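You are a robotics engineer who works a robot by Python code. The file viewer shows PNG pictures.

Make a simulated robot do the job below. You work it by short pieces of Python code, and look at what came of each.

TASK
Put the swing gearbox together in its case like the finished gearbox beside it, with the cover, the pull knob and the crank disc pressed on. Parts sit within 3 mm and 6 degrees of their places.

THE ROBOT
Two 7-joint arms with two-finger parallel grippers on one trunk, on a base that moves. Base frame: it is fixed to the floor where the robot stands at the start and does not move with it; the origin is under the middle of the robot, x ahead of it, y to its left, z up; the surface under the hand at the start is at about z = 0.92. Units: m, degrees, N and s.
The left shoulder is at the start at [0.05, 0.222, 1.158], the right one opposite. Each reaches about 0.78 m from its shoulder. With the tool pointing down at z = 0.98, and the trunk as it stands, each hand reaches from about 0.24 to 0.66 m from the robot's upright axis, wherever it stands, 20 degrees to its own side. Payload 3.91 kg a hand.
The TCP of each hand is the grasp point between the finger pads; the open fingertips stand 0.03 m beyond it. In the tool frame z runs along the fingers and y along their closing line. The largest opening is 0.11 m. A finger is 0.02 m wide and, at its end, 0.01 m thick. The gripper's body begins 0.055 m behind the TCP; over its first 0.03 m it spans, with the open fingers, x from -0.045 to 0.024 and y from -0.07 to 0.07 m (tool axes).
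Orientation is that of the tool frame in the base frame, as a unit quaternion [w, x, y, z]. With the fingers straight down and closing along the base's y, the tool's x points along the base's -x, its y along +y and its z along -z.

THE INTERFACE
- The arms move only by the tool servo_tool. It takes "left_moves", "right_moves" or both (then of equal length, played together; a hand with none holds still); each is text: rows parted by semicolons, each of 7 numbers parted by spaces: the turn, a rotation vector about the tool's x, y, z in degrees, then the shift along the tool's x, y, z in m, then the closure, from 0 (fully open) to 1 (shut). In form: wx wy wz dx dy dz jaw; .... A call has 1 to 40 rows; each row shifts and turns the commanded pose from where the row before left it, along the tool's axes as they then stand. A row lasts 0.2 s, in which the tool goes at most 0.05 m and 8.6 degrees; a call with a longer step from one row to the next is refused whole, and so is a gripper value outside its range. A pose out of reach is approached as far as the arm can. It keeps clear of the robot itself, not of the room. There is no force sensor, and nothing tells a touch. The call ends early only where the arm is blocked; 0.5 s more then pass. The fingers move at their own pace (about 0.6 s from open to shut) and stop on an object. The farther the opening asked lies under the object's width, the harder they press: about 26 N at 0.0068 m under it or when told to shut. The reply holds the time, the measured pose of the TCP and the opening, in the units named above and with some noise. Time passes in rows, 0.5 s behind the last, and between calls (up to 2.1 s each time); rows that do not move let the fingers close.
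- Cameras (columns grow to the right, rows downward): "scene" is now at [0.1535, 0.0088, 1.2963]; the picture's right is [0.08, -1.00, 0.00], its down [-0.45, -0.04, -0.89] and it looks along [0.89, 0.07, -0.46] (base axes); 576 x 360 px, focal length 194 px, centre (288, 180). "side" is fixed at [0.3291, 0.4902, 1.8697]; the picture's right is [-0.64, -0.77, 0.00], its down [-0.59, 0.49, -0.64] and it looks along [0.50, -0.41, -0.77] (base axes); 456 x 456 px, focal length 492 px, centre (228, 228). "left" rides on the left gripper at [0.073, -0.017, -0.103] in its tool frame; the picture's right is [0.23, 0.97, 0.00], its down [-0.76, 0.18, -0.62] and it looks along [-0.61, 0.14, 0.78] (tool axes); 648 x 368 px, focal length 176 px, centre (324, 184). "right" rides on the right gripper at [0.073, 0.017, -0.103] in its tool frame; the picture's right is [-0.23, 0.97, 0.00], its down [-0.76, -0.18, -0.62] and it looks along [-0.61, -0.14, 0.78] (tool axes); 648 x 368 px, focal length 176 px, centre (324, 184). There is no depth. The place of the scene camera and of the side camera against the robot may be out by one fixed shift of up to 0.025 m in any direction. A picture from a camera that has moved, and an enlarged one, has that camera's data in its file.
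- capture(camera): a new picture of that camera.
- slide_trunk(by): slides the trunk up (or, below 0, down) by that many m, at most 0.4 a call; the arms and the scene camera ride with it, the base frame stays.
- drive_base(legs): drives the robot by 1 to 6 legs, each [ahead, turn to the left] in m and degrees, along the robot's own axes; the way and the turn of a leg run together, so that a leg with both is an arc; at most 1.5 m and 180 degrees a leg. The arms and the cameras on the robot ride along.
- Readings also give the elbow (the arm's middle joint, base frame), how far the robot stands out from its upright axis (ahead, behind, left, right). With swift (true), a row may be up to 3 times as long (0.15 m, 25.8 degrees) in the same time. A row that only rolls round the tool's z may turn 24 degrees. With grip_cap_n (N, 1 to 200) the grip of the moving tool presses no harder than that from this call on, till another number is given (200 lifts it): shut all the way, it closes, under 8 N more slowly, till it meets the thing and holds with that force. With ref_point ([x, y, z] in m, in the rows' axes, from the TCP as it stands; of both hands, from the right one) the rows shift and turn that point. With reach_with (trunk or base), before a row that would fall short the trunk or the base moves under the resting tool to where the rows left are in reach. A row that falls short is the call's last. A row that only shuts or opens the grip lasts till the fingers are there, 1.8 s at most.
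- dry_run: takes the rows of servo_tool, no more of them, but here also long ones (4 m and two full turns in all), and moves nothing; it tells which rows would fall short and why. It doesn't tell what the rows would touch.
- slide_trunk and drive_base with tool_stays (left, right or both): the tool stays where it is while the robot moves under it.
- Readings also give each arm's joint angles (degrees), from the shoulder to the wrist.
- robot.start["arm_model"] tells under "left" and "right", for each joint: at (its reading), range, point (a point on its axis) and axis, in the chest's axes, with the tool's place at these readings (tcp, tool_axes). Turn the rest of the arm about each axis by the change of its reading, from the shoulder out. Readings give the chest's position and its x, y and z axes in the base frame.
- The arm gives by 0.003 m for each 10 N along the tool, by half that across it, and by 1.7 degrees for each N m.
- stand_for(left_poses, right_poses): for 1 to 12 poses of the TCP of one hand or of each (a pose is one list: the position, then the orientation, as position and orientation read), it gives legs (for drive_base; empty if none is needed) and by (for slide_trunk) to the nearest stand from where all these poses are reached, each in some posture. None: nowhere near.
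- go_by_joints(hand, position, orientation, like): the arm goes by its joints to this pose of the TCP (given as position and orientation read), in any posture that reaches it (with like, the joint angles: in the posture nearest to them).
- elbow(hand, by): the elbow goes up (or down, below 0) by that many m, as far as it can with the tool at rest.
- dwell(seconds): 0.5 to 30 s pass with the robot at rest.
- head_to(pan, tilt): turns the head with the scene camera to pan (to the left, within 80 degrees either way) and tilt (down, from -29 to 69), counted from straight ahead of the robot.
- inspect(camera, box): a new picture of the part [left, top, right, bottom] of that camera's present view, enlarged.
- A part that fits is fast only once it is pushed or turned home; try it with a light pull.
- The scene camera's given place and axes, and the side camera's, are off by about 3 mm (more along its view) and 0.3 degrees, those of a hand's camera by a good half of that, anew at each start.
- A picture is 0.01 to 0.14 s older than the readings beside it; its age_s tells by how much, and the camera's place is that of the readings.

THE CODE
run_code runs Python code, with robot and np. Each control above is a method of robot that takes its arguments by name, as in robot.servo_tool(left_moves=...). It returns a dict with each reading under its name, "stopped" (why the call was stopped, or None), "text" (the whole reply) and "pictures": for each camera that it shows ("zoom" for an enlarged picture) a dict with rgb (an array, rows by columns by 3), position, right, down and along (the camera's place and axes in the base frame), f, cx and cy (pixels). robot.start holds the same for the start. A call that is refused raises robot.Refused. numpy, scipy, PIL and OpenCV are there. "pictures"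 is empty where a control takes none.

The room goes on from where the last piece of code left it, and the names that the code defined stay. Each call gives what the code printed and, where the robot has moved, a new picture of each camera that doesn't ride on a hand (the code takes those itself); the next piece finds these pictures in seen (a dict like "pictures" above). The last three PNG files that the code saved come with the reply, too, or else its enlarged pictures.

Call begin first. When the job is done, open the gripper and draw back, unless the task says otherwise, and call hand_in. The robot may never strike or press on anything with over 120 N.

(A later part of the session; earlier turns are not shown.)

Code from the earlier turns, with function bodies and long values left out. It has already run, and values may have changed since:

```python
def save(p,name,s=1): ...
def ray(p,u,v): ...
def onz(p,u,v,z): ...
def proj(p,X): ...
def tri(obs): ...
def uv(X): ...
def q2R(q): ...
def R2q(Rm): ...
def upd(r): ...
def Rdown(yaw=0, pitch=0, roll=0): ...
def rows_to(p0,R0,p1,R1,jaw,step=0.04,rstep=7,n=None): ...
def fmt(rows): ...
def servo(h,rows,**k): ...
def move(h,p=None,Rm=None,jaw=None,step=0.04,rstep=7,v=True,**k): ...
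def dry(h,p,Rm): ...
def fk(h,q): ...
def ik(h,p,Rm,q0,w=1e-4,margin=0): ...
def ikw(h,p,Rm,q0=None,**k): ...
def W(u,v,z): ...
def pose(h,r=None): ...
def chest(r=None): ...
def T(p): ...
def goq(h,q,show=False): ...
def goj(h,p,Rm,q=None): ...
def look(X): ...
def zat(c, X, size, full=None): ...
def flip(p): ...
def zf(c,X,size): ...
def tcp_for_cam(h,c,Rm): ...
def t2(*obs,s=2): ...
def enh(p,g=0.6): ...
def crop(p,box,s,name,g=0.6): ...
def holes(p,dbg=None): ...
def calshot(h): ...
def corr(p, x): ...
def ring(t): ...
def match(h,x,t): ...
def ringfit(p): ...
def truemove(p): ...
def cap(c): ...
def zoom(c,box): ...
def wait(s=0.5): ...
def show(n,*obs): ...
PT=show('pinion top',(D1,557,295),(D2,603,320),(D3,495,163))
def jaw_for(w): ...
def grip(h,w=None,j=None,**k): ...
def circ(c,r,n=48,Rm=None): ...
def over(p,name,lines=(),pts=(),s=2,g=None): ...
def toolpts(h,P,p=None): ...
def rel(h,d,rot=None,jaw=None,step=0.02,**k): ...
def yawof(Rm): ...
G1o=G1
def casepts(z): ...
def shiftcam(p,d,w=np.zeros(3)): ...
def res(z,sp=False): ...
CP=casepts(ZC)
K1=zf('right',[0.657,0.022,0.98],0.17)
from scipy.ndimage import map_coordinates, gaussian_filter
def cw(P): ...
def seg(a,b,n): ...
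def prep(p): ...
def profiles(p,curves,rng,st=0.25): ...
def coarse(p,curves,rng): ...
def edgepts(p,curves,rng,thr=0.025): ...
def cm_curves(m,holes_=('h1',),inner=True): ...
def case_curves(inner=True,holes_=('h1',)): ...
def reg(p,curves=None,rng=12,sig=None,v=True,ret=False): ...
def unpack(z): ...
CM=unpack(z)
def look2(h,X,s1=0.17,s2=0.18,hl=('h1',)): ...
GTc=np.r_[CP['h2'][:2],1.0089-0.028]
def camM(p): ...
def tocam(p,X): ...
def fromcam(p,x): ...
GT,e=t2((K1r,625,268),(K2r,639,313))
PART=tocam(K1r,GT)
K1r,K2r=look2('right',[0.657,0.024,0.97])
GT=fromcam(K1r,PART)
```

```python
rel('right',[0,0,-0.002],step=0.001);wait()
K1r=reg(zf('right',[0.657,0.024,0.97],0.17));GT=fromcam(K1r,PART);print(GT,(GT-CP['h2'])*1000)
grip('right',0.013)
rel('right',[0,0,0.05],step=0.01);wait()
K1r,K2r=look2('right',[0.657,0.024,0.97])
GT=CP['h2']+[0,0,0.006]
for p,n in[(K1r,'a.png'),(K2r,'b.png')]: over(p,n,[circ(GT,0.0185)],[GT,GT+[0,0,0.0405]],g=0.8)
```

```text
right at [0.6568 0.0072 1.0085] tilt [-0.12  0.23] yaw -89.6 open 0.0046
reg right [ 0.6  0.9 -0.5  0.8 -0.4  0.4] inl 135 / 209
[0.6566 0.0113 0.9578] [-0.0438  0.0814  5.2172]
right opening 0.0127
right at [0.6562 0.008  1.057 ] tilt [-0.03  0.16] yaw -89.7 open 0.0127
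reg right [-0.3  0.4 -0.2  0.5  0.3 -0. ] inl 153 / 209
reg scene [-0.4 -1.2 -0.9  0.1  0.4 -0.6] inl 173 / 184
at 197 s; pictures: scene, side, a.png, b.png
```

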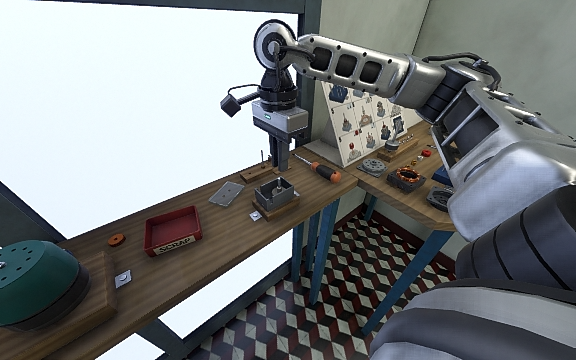

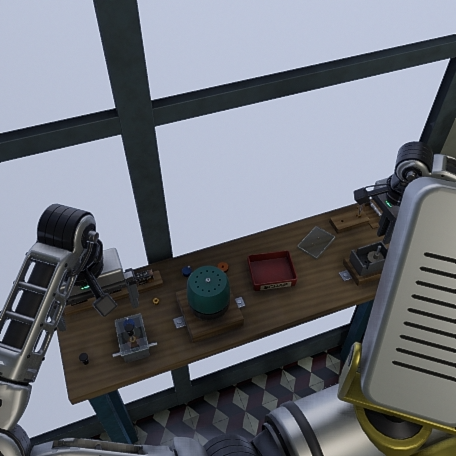

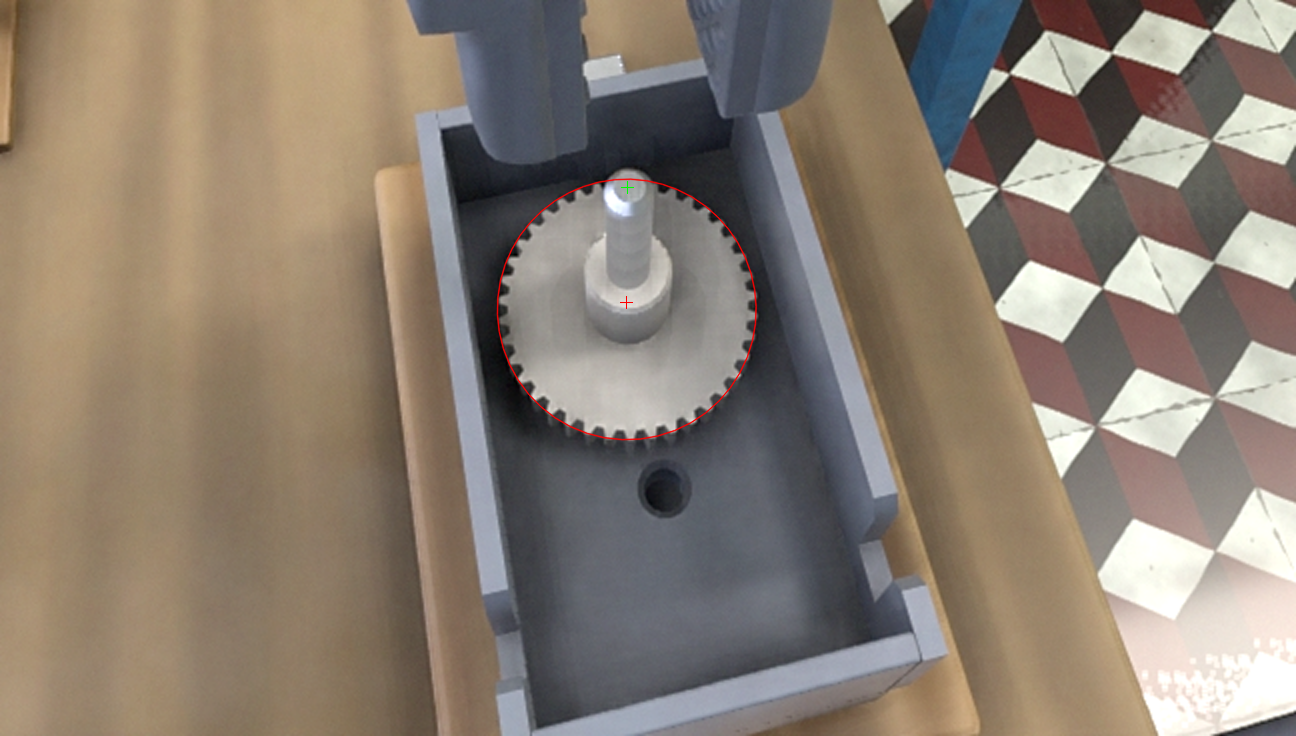

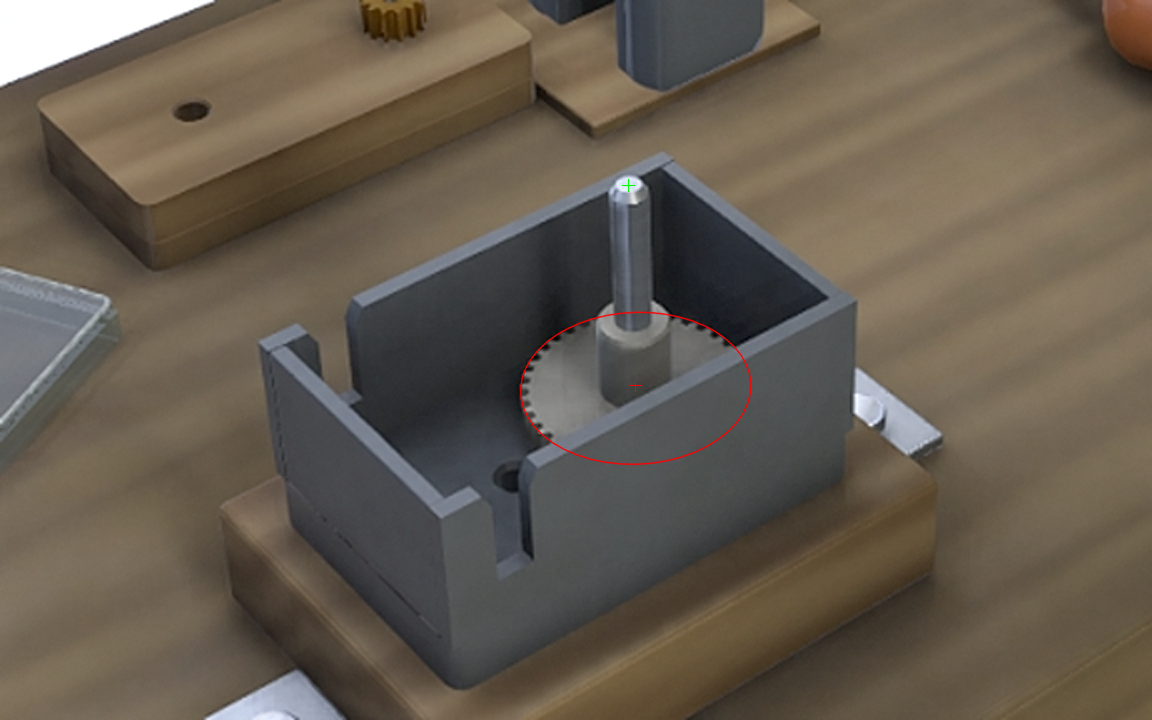

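```python
KW=K1r
move('right',[0.72,-0.01,1.08],Rdown(-40),jaw=jaw_for(0.02))
move('right',[0.7965,-0.034,1.045],Rdown(0));wait()
G1=zf('right',[0.798,-0.033,0.98],0.12);save(G1,'a.png',2)
over(G1,'a.png',[],[PT])
p=pose('right')[0]
rel('right',[0.7965-p[0],-0.034-p[1],1.003-p[2]],step=0.012);wait()
G1=zf('right',[0.798,-0.033,0.965],0.12);over(G1,'b.png',[],[PT])
G2=zat('scene',[0.798,-0.033,0.97],0.14);save(G2,'c.png',2)
```

```text
right at [ 0.719  -0.0119  1.0802] err mm [-1.  -1.9  0.2] rot err [-0.03  0.47 -0.48] open 0.0197
right at [ 0.7995 -0.0327  1.043 ] err mm [ 3.   1.3 -2. ] rot err [ 0.21 -0.55  0.31] open 0.0197
right at [ 0.7947 -0.0341  1.0044] tilt [0.55 0.21] yaw 0.1 open 0.0197
at 203 s; pictures: scene, side, a.png, b.png, c.png
```

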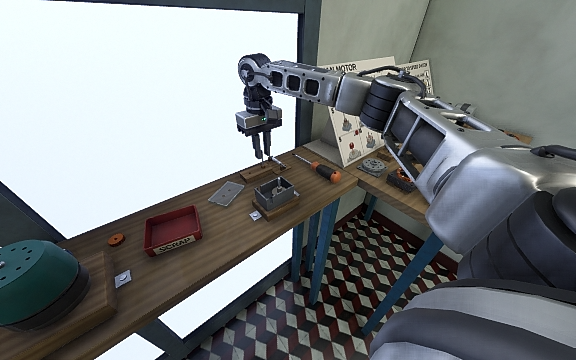

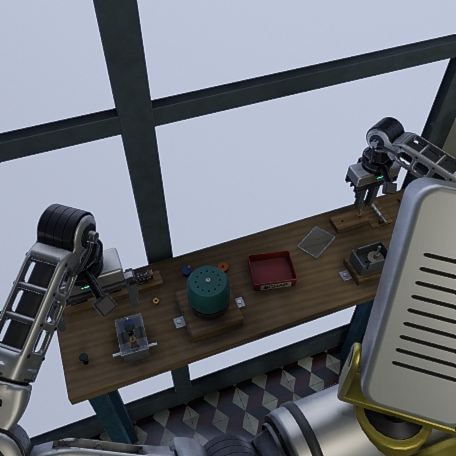

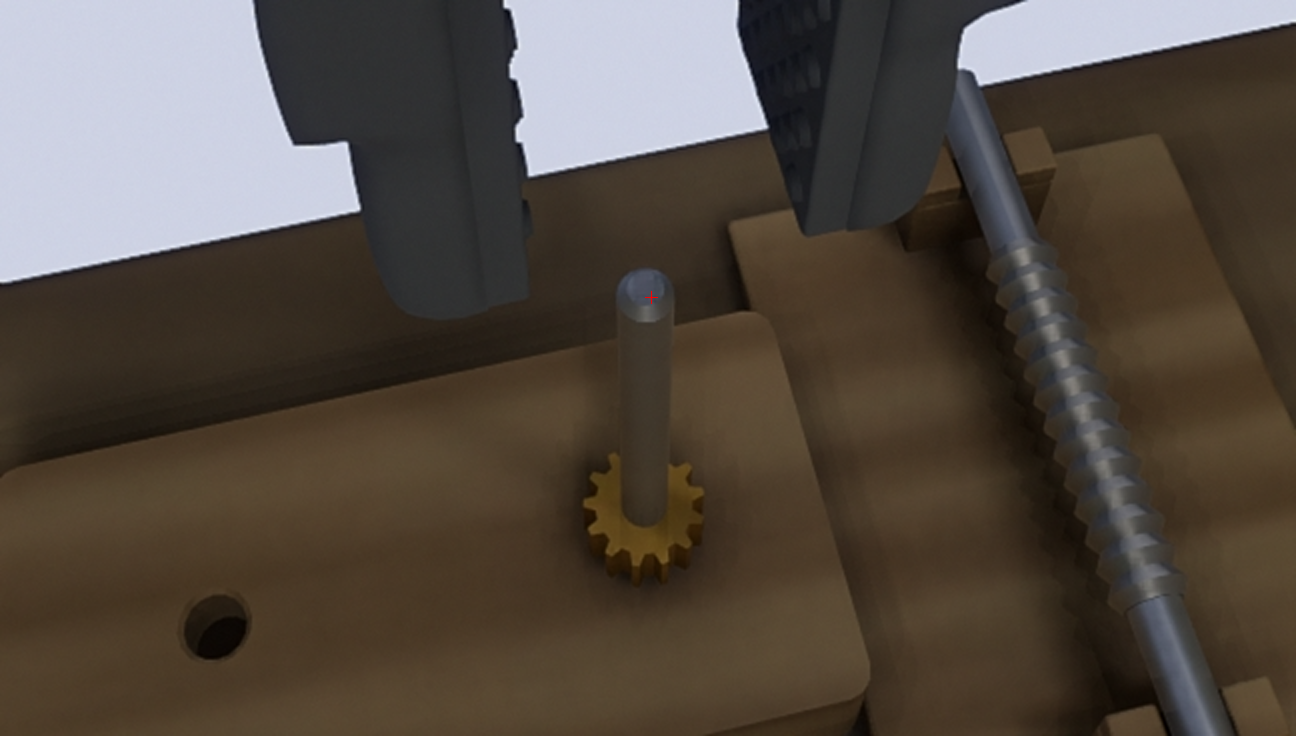

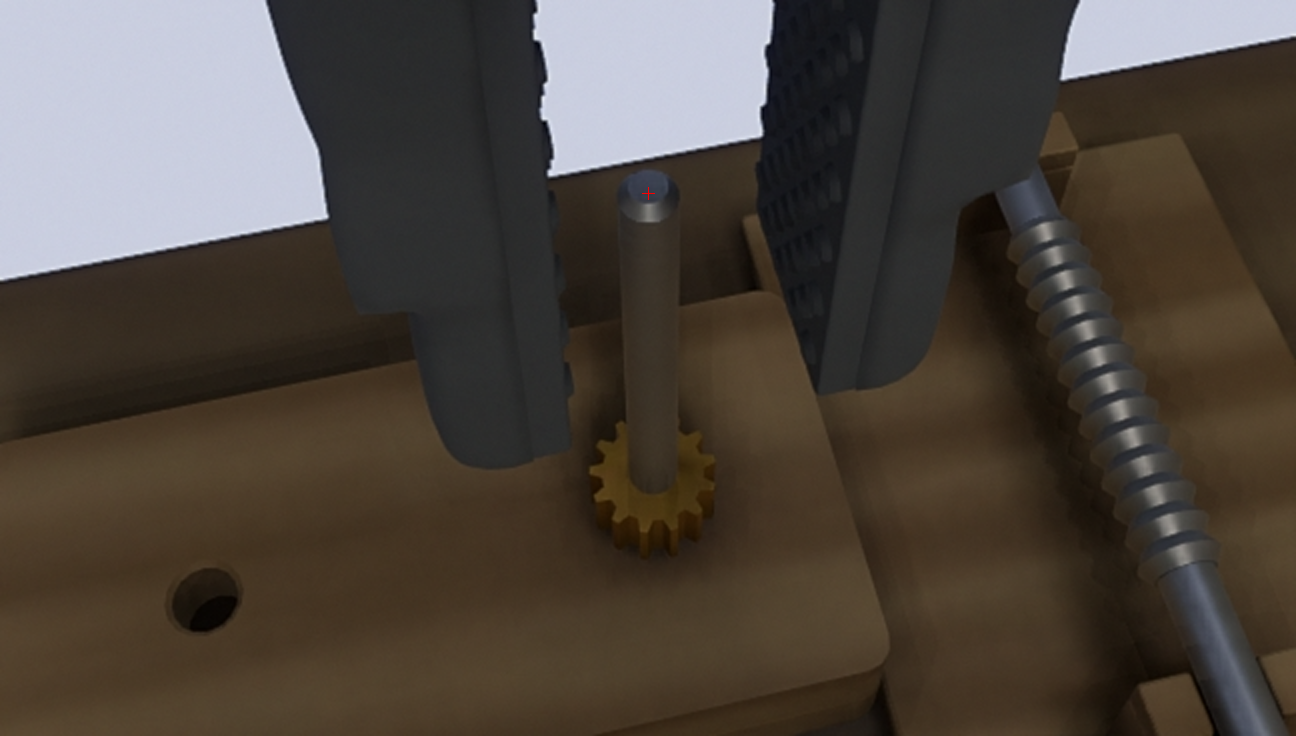

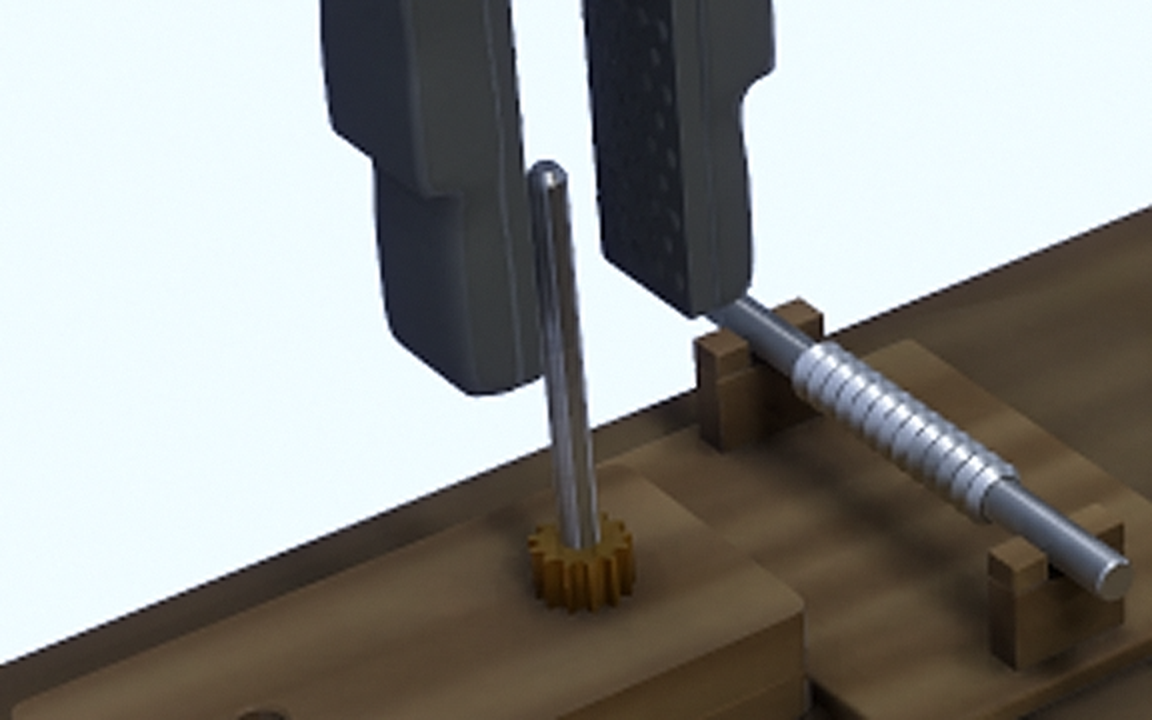

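```python
p=pose('right')[0]
move('right',p+[0.001,0.0018,0],Rdown(0));wait()
G1=zf('right',[0.798,-0.033,0.965],0.12);save(G1,'a.png',2)
grip('right',0.009);grip('right',j=1.0);wait()
G1b=zf('right',[0.798,-0.033,0.965],0.12);save(G1b,'b.png',2)
rel('right',[0,0,0.03],step=0.006);wait()
G2=zat('scene',toolpts('right',[0,0,0.055]),0.14);save(G2,'c.png',2)
```

```text
right at [ 0.7959 -0.0316  1.0054] err mm [-0.   0.3  0.9] rot err [-0.26  0.19  0.08] open 0.0197
right opening 0.0093
right opening 0.0036
right at [ 0.797  -0.0305  1.0354] tilt [-0.19 -0.26] yaw -0.0 open 0.0036
at 208 s; pictures: scene, side, a.png, b.png, c.png
```

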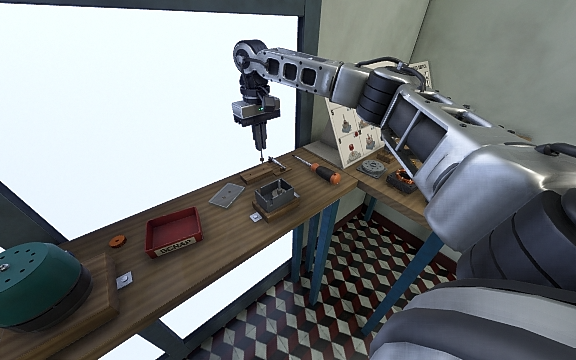

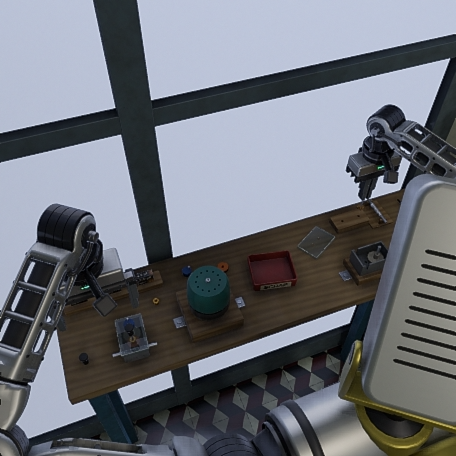

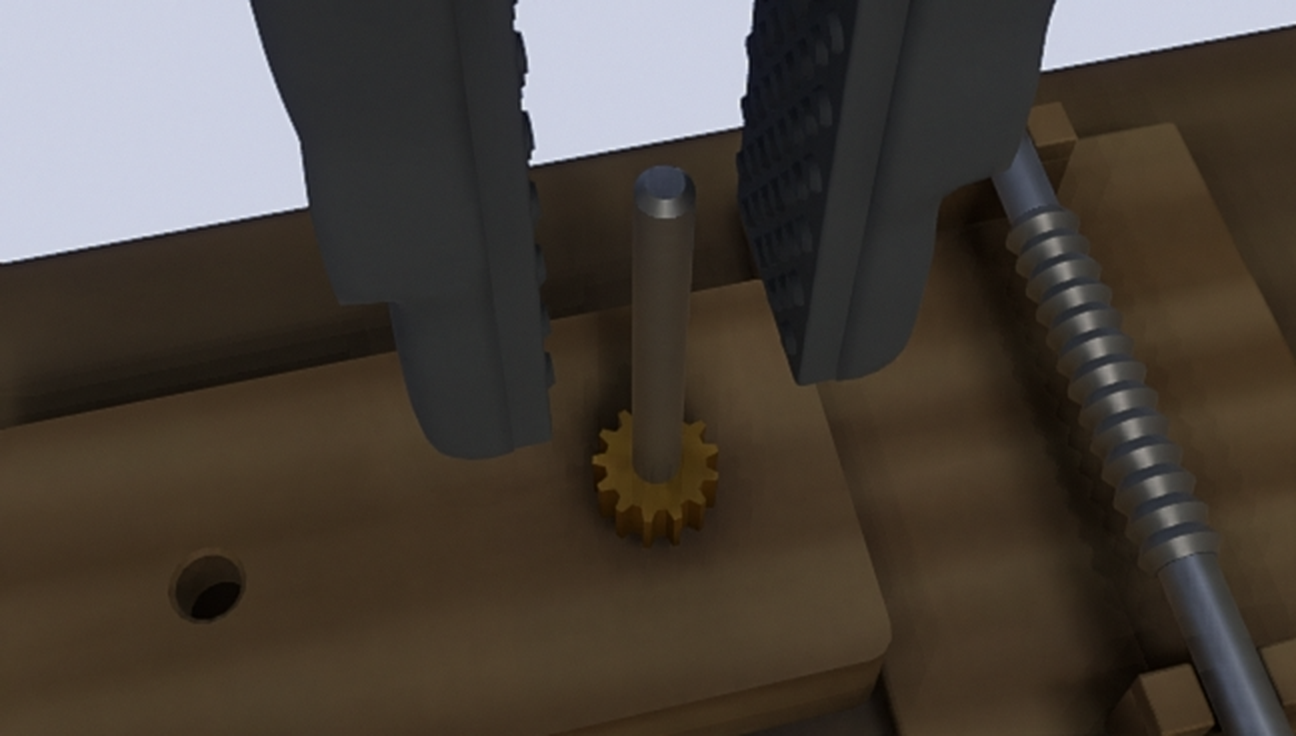

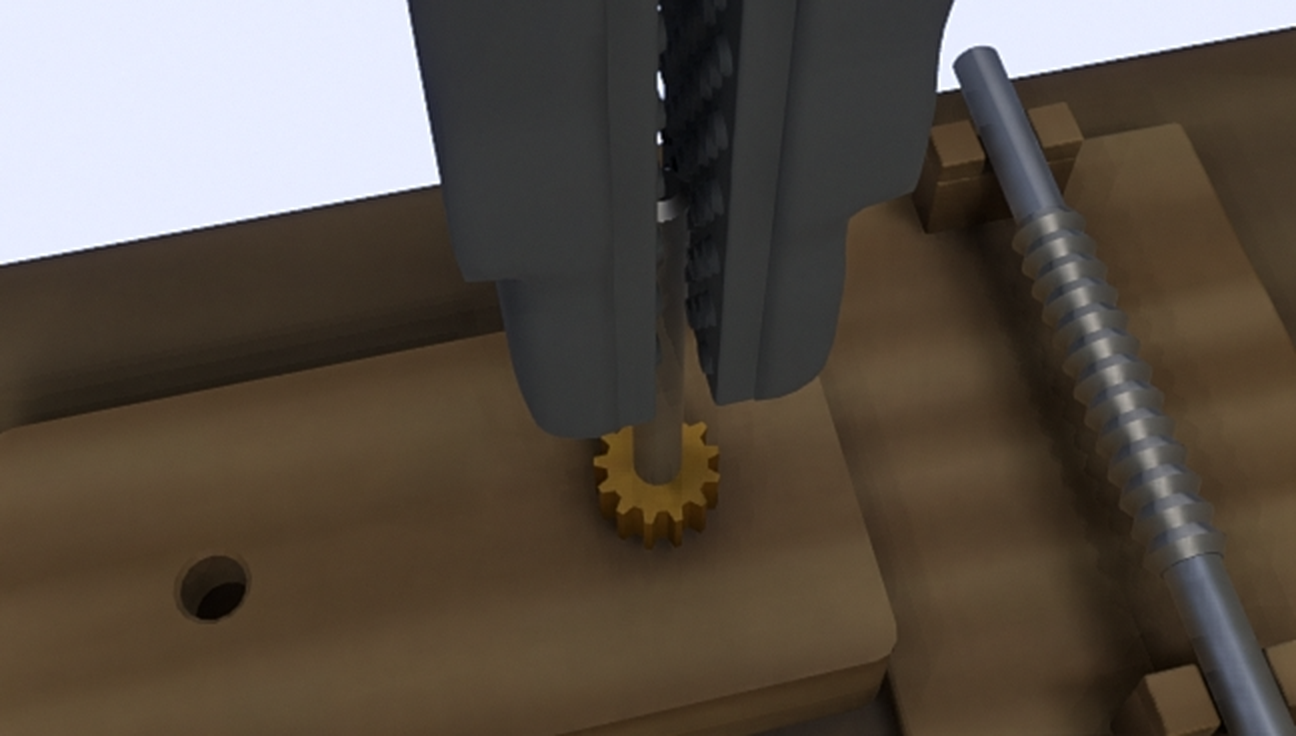

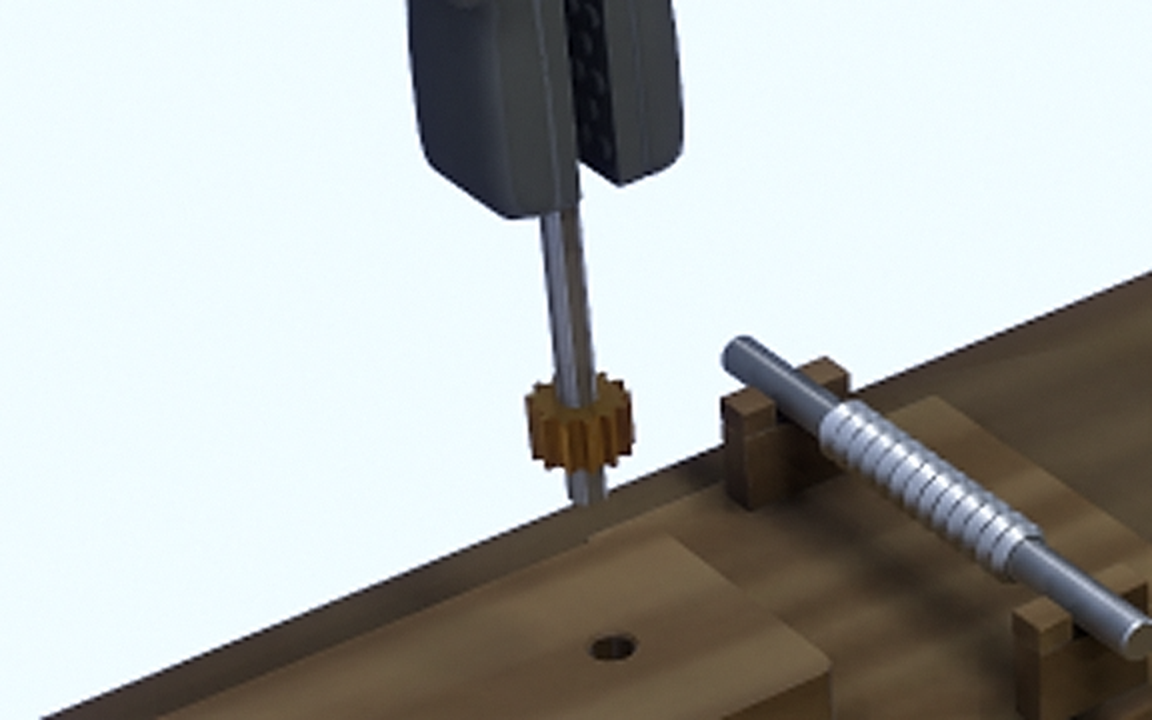

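```python
move('right',[0.77,-0.02,1.105],Rdown(0))
move('right',[CP['h1'][0],CP['h1'][1]-0.003,1.10],Rdown(-90))
rel('right',[0,0,-0.04]);wait()
K1r,K2r=look2('right',[0.657,0.03,0.985],s1=0.16,s2=0.17,hl=())
for p,n in[(K1r,'a.png'),(K2r,'b.png')]: over(p,n,case_curves()+[np.array([CP['h1'],CP['h1']+[0,0,0.1]])],g=0.8)
```

```text
right at [ 0.7687 -0.0211  1.1054] err mm [-1.3 -1.1  0.4] rot err [ 0.13 -0.09  0.08] open 0.0036
right at [0.6587 0.0311 1.1005] err mm [ 1.8 -1.   0.5] rot err [ 0.07  0.09 -0.3 ] open 0.0036
right at [0.6577 0.0299 1.0606] tilt [-0.07 -0.09] yaw -90.1 open 0.0036
reg right [-0.8  0.6 -0.1  0.5  0.7 -0.1] inl 100 / 184
reg scene [-0.3 -1.3 -0.9  0.2  0.4 -0.6] inl 164 / 184
at 213 s; pictures: scene, side, a.png, b.png
```

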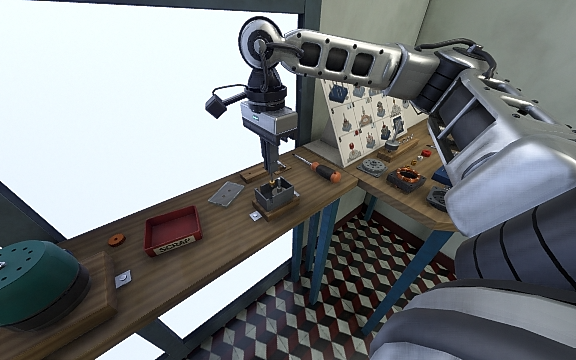

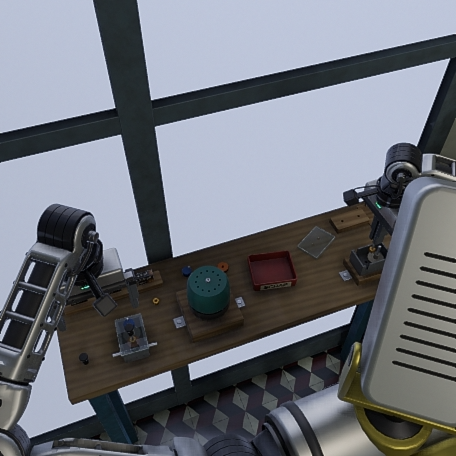

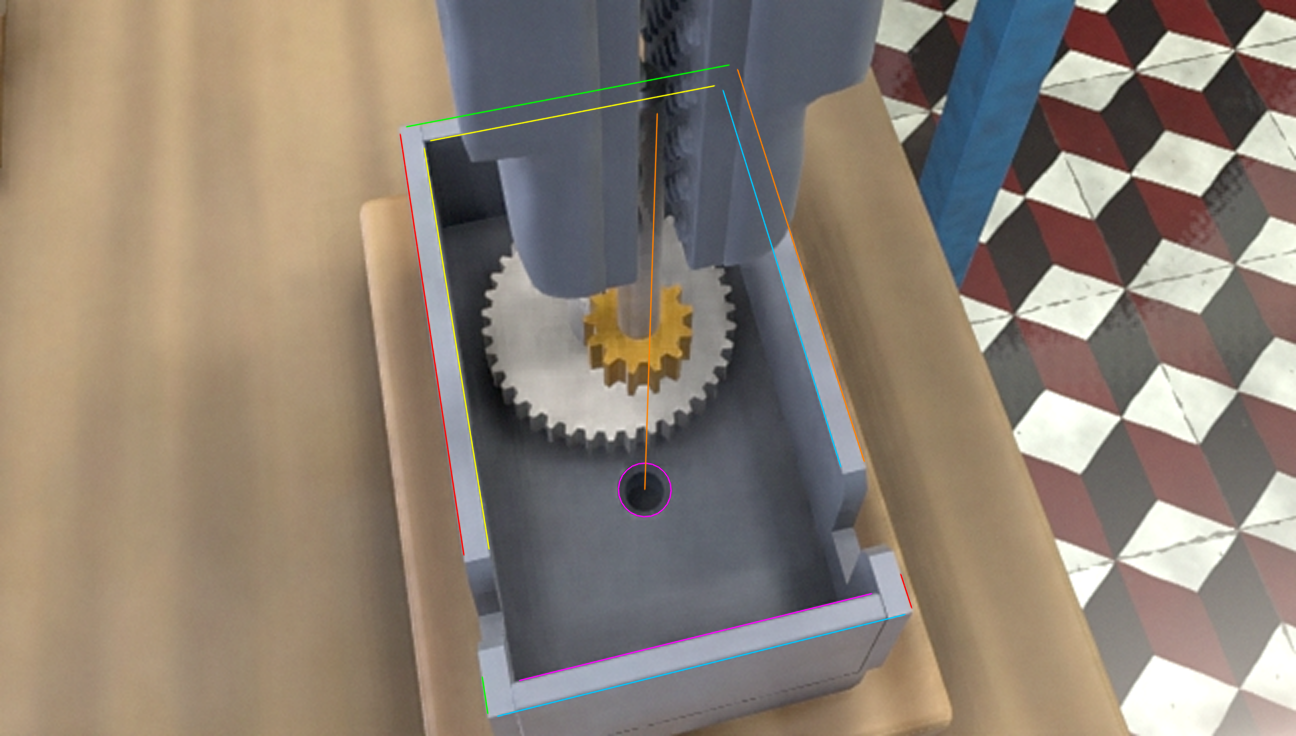

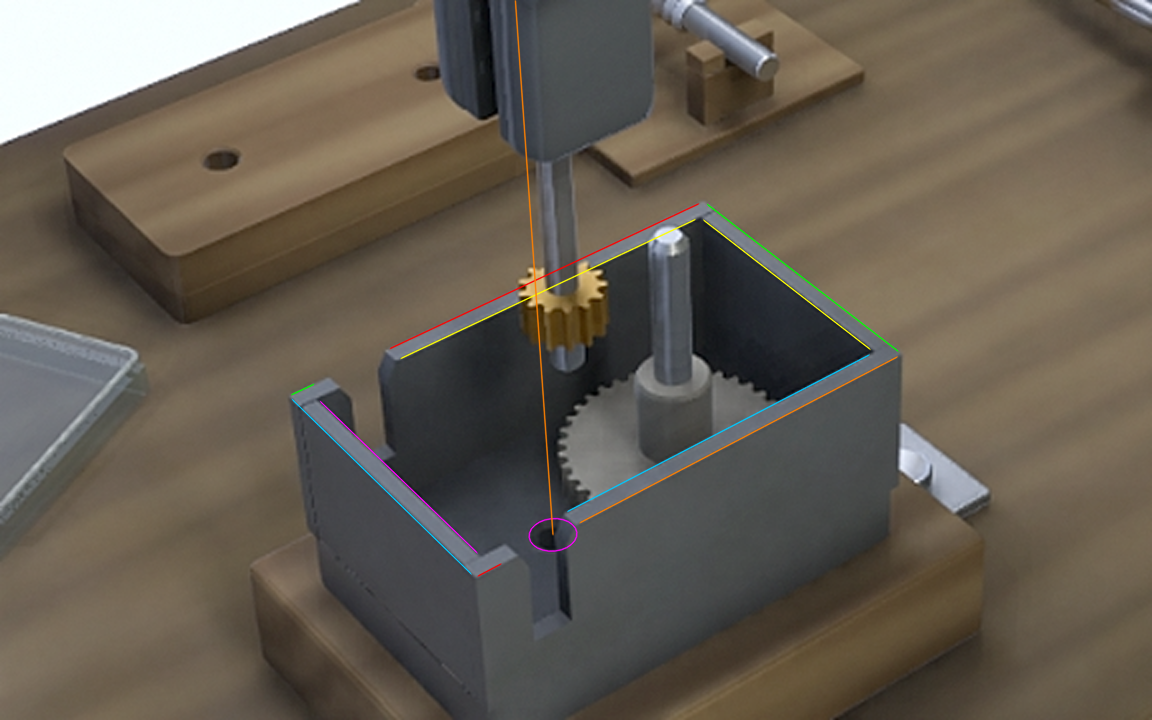

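```python
PF,e=t2((K1r,639,322),(K2r,563,285));print(PF,e)
PART=tocam(K1r,PF)
def phase(p,c,r,a0=0,a1=360,Ns=range(10,52),ch=0):
    a=np.radians(np.arange(a0,a1,0.5));X=np.array(c)+np.c_[r*np.cos(a),r*np.sin(a),0*a];P=proj(p,X)
    v=map_coordinates(p['rgb'][...,ch].astype(float),[P[:,1]-.5,P[:,0]-.5],order=1);v=v-gaussian_filter(v,60)
    F=[np.mean(v*np.exp(1j*n*a)) for n in Ns];i=int(np.argmax(np.abs(F)));n=list(Ns)[i]
    return n,np.degrees(np.angle(F[i]))/n,abs(F[i])
nW,phW,_=phase(KW,CP['h2']+[0,0,0.0055],0.0178);print('white',nW,phW,_)
nP,phP,_=phase(K1r,PF,0.0057,-20,200,range(10,18));print('pinion',nP,phP,_)
def teeth(c,r0,r1,n,ph): return [np.array(c)+np.outer([r0,r1],[np.cos(a),np.sin(a),0]) for a in np.radians(ph+np.arange(n)*360/n)]
over(K1r,'a.png',teeth(PF,.004,.0064,nP,phP)+teeth(CP['h2']+[0,0,0.0055],.016,.0185,nW,phW),g=0.8)
over(K2r,'b.png',[circ(PF,0.0064),np.array([PF+[0,0,0.03],PF-[0,0,0.016]])],g=0.8)
# mesh condition along the line of centres (direction 90 deg from white)
pw=360/nW;pp=360/nP
dw=((phW-89.5+pw/2)%pw-pw/2)/pw   # white tooth offset in pitches (ccw)
want=269.5-(dw+0.5)*pp
print('turn needed',(want-phP+pp/2)%pp-pp/2)
```

```text
[0.657  0.0305 0.9992] [[np.float64(-0.2), np.float64(-1.8)], [np.float64(-1.2), np.float64(0.6)]]
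white 39 4.259307876149559 14.98477383732616
pinion 13 13.078456101699256 12.880208085207395
turn needed -0.16407203784023494
at 213 s; pictures: a.png, b.png
```

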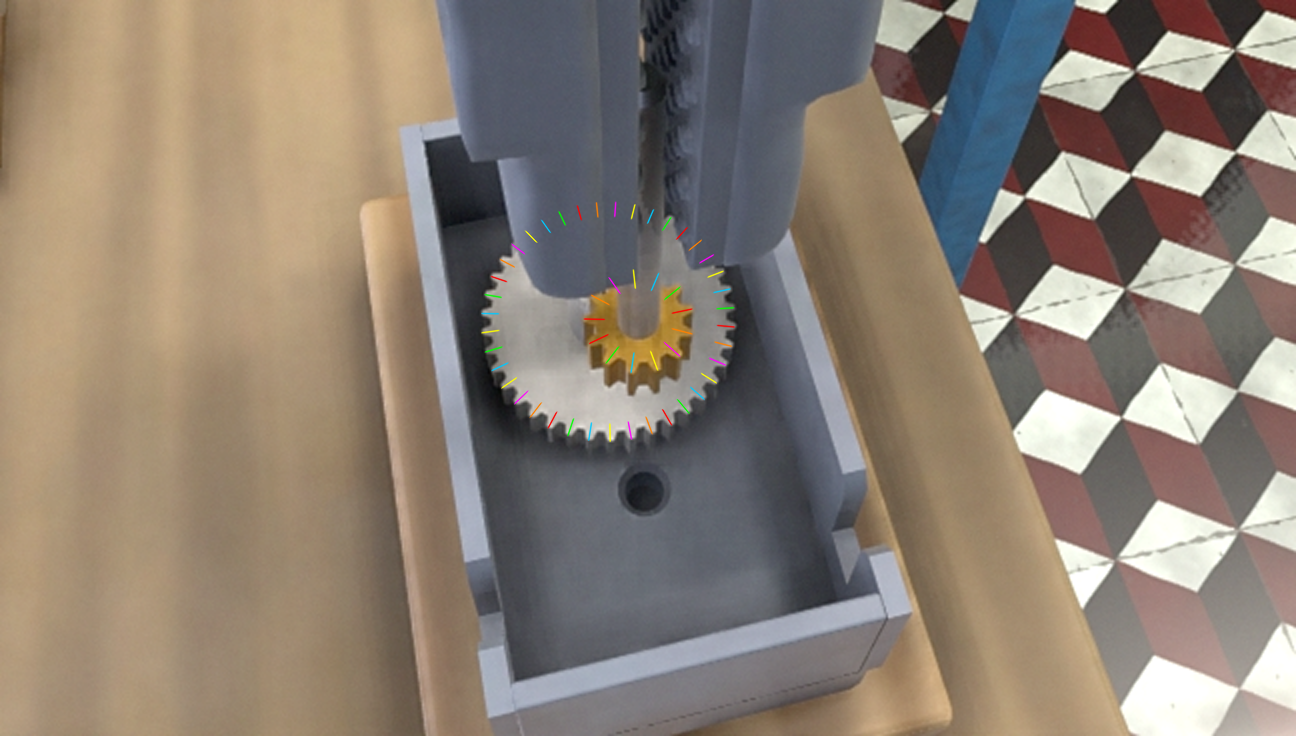

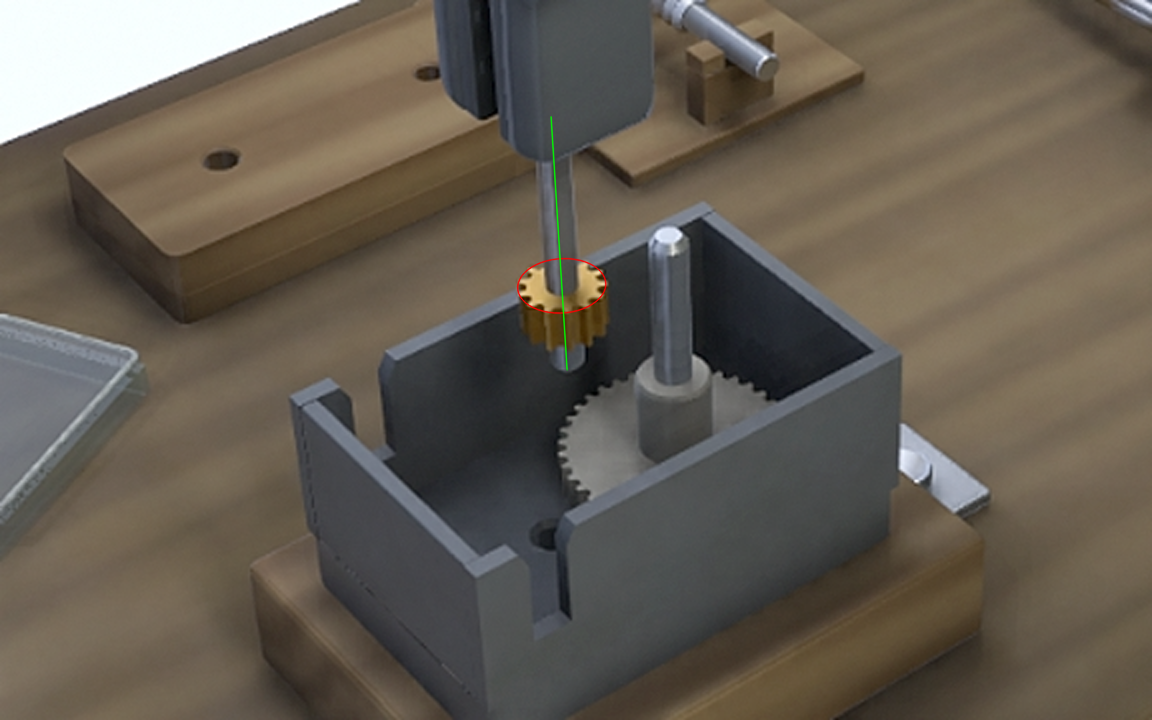

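```python
rel('right',[*(CP['h1'][:2]-PF[:2]),-0.012],step=0.006)
rel('right',[0,0,0.970-PF[2]+0.012],step=0.005);wait()
K1r,K2r=look2('right',[0.657,0.03,0.97],s1=0.16,s2=0.17,hl=())
PF=fromcam(K1r,PART);print(PF,(PF-CP['h1'])*1000)
for p,n in[(K1r,'a.png'),(K2r,'b.png')]: over(p,n,[circ(PF,0.0064),np.array([CP['h1'],CP['h1']+[0,0,0.1]])],g=0.8)
```

```text
right at [0.6588 0.0356 1.0485] tilt [-0.07 -0.09] yaw -90.1 open 0.0036
right at [0.6585 0.0361 1.0317] tilt [-0.07 -0.09] yaw -90.1 open 0.0036
reg right [-0.8  0.   0.3 -0.2  0.6 -0.1] inl 88 / 184
reg scene [-0.6 -1.1 -0.7  0.2  0.3 -0.6] inl 152 / 184
[0.6573 0.0351 0.9696] [ 0.4118  0.0307 17.0697]
at 216 s; pictures: scene, side, a.png, b.png
```

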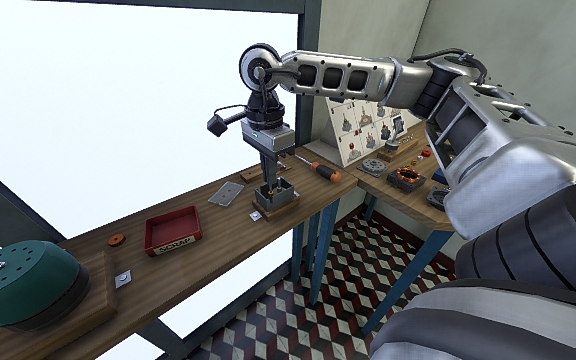

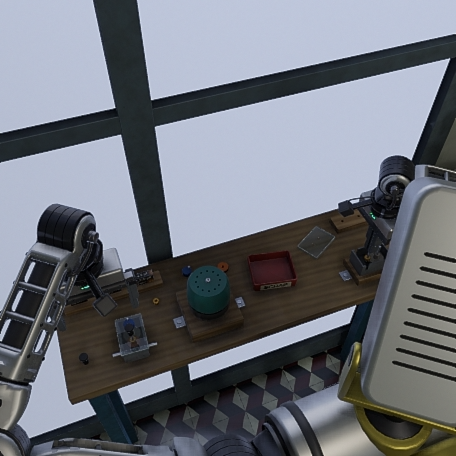

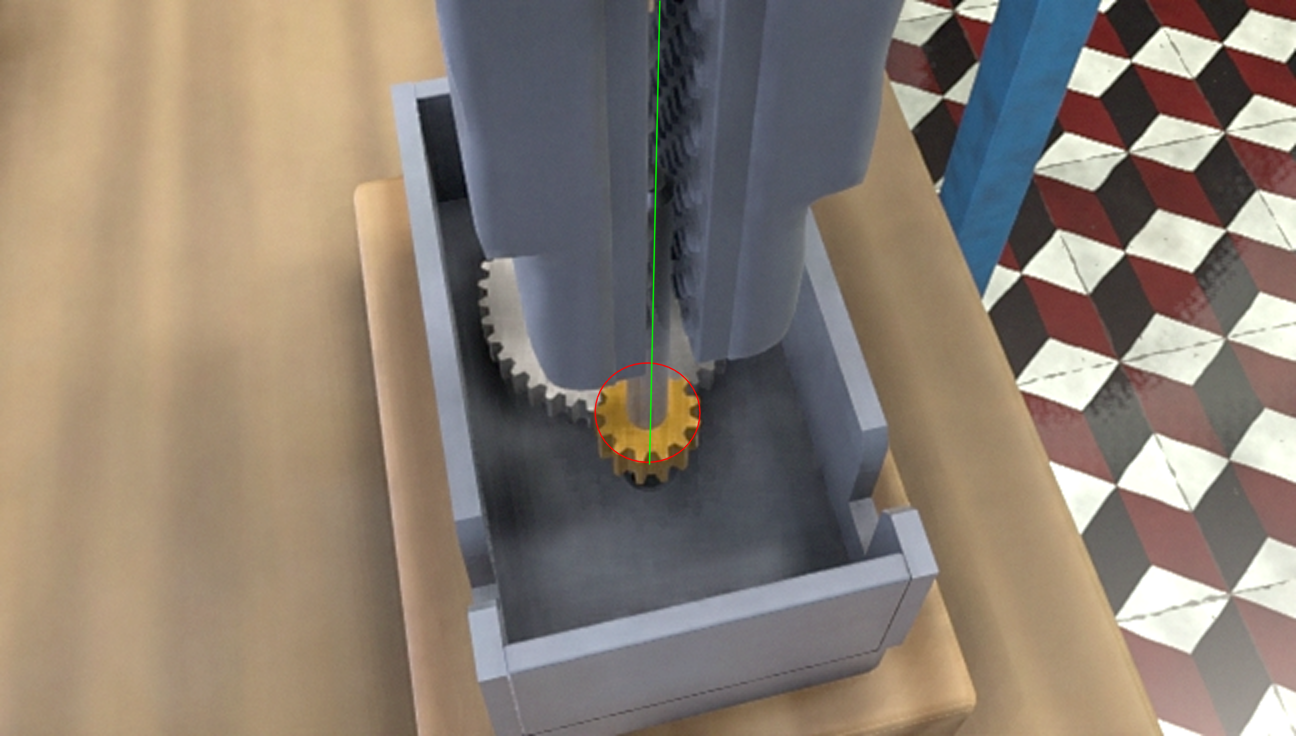

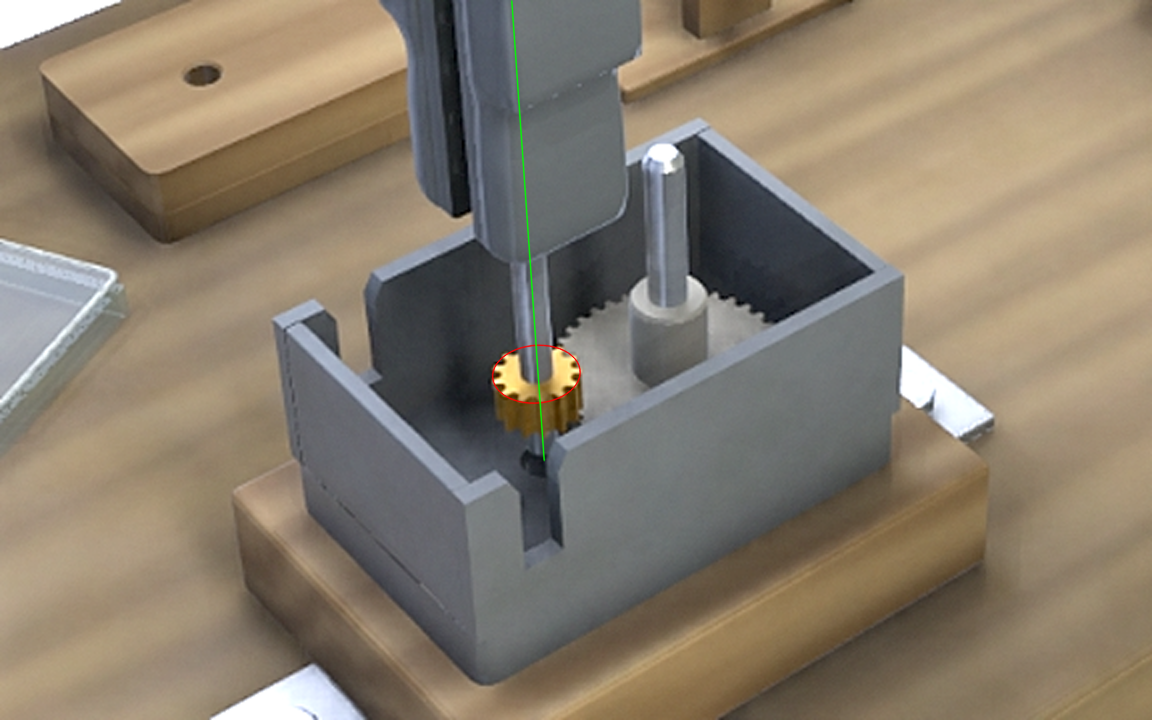

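```python
rel('right',[-0.0002,0.0001,-0.010],step=0.0012);wait()
K1r,K2r=look2('right',[0.657,0.03,0.97],s1=0.16,s2=0.17,hl=())
PF=fromcam(K1r,PART);print(PF,(PF-CP['h1'])*1000)
for p,n in[(K1r,'a.png'),(K2r,'b.png')]: over(p,n,[circ(PF,0.0064),np.array([CP['h1'],CP['h1']+[0,0,0.1]])],g=0.8)
```

```text
right at [0.6574 0.0368 1.0215] tilt [-0.07 -0.09] yaw -90.1 open 0.0036
reg right [ 0.2  0.   0.4 -0.4 -0.1 -0.1] inl 94 / 184
reg scene [-0.6 -1.1 -0.7  0.2  0.3 -0.6] inl 148 / 184
[0.6571 0.0353 0.9599] [0.2178 0.2409 7.3378]
at 218 s; pictures: scene, side, a.png, b.png
```

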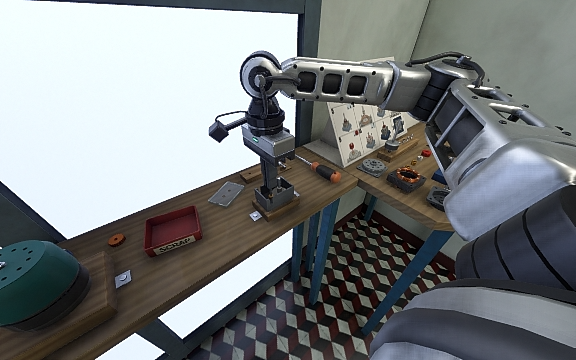

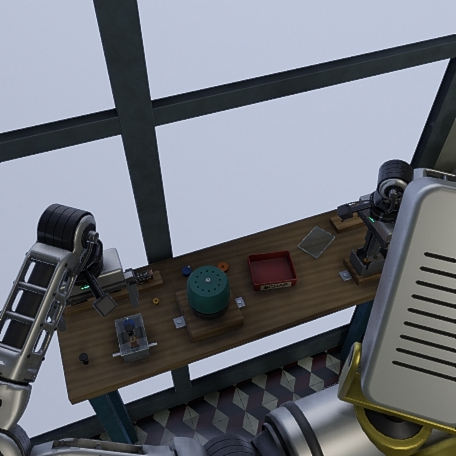

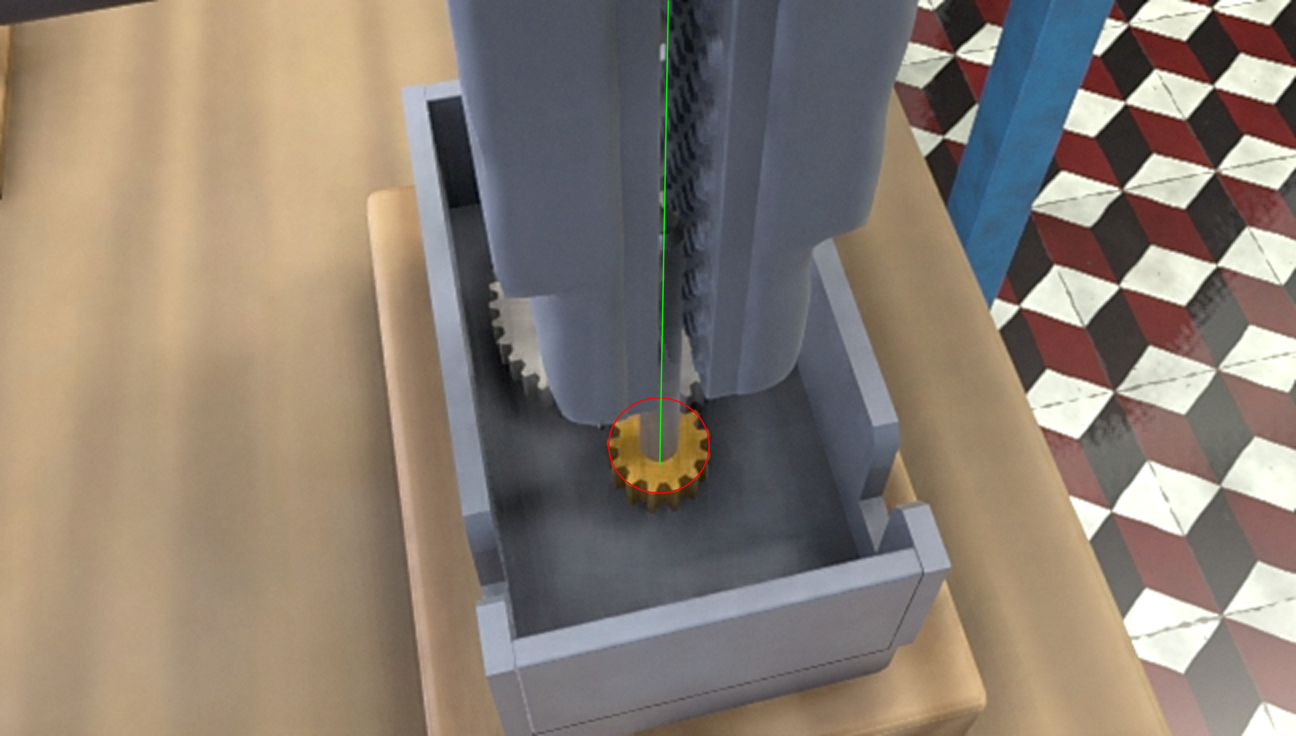

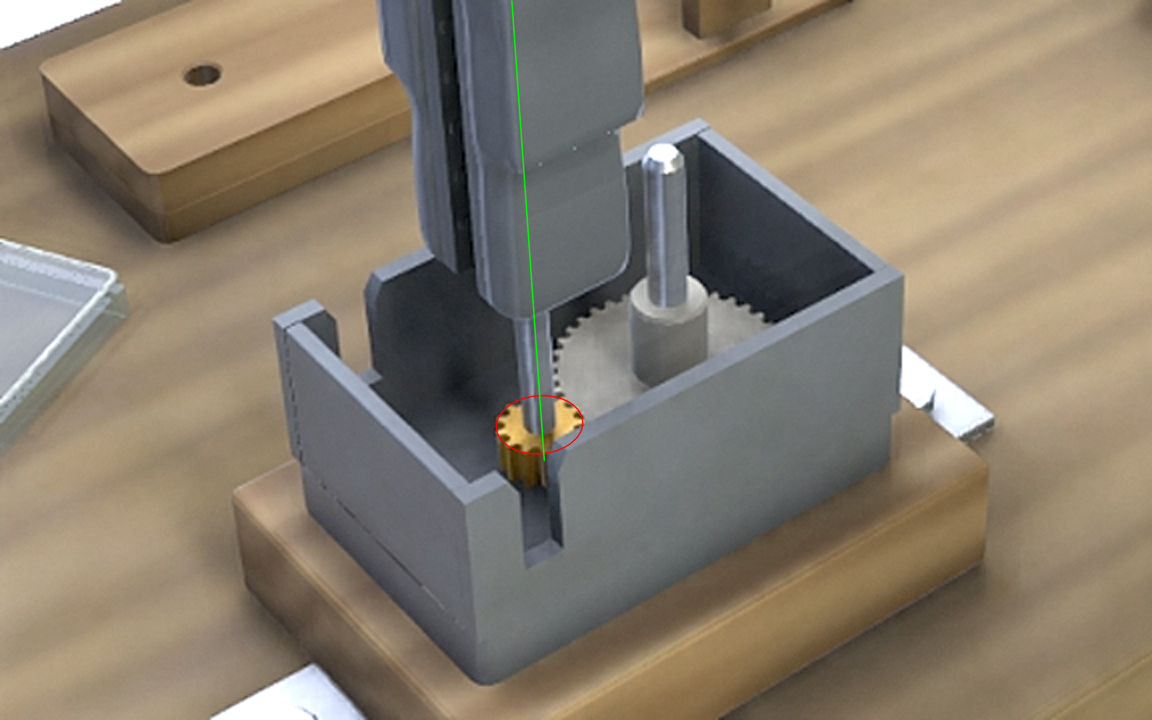

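```python
rel('right',[0,0,-0.0015],step=0.001);wait()
K1r=reg(zf('right',[0.657,0.03,0.97],0.16),case_curves(holes_=()));PF=fromcam(K1r,PART);print(PF,(PF-CP['h1'])*1000)
grip('right',0.014)
rel('right',[0,0,0.05],step=0.01);wait()
K1r,K2r=look2('right',[0.657,0.026,0.98],s1=0.16,s2=0.17,hl=())
for p,n in[(K1r,'a.png'),(K2r,'b.png')]: over(p,n,[circ(CP['h1']+[0,0,0.007],0.0064)],[CP['h1']+[0,0,0.060]],g=0.8)
```

```text
right at [0.6574 0.0368 1.0213] tilt [-0.07 -0.09] yaw -90.1 open 0.0036
reg right [ 0.1  0.1  0.4 -0.3 -0.1 -0.1] inl 95 / 184
[0.6571 0.0353 0.9597] [0.2926 0.227  7.1093]
right opening 0.0135
right at [0.6561 0.0366 1.0693] tilt [0. 0.] yaw -90.1 open 0.0135
reg right [-0.4  0.   0.1  0.   0.4  0.1] inl 101 / 184
reg scene [-0.6 -1.1 -0.8  0.2  0.3 -0.6] inl 171 / 184
at 222 s; pictures: scene, side, a.png, b.png
```

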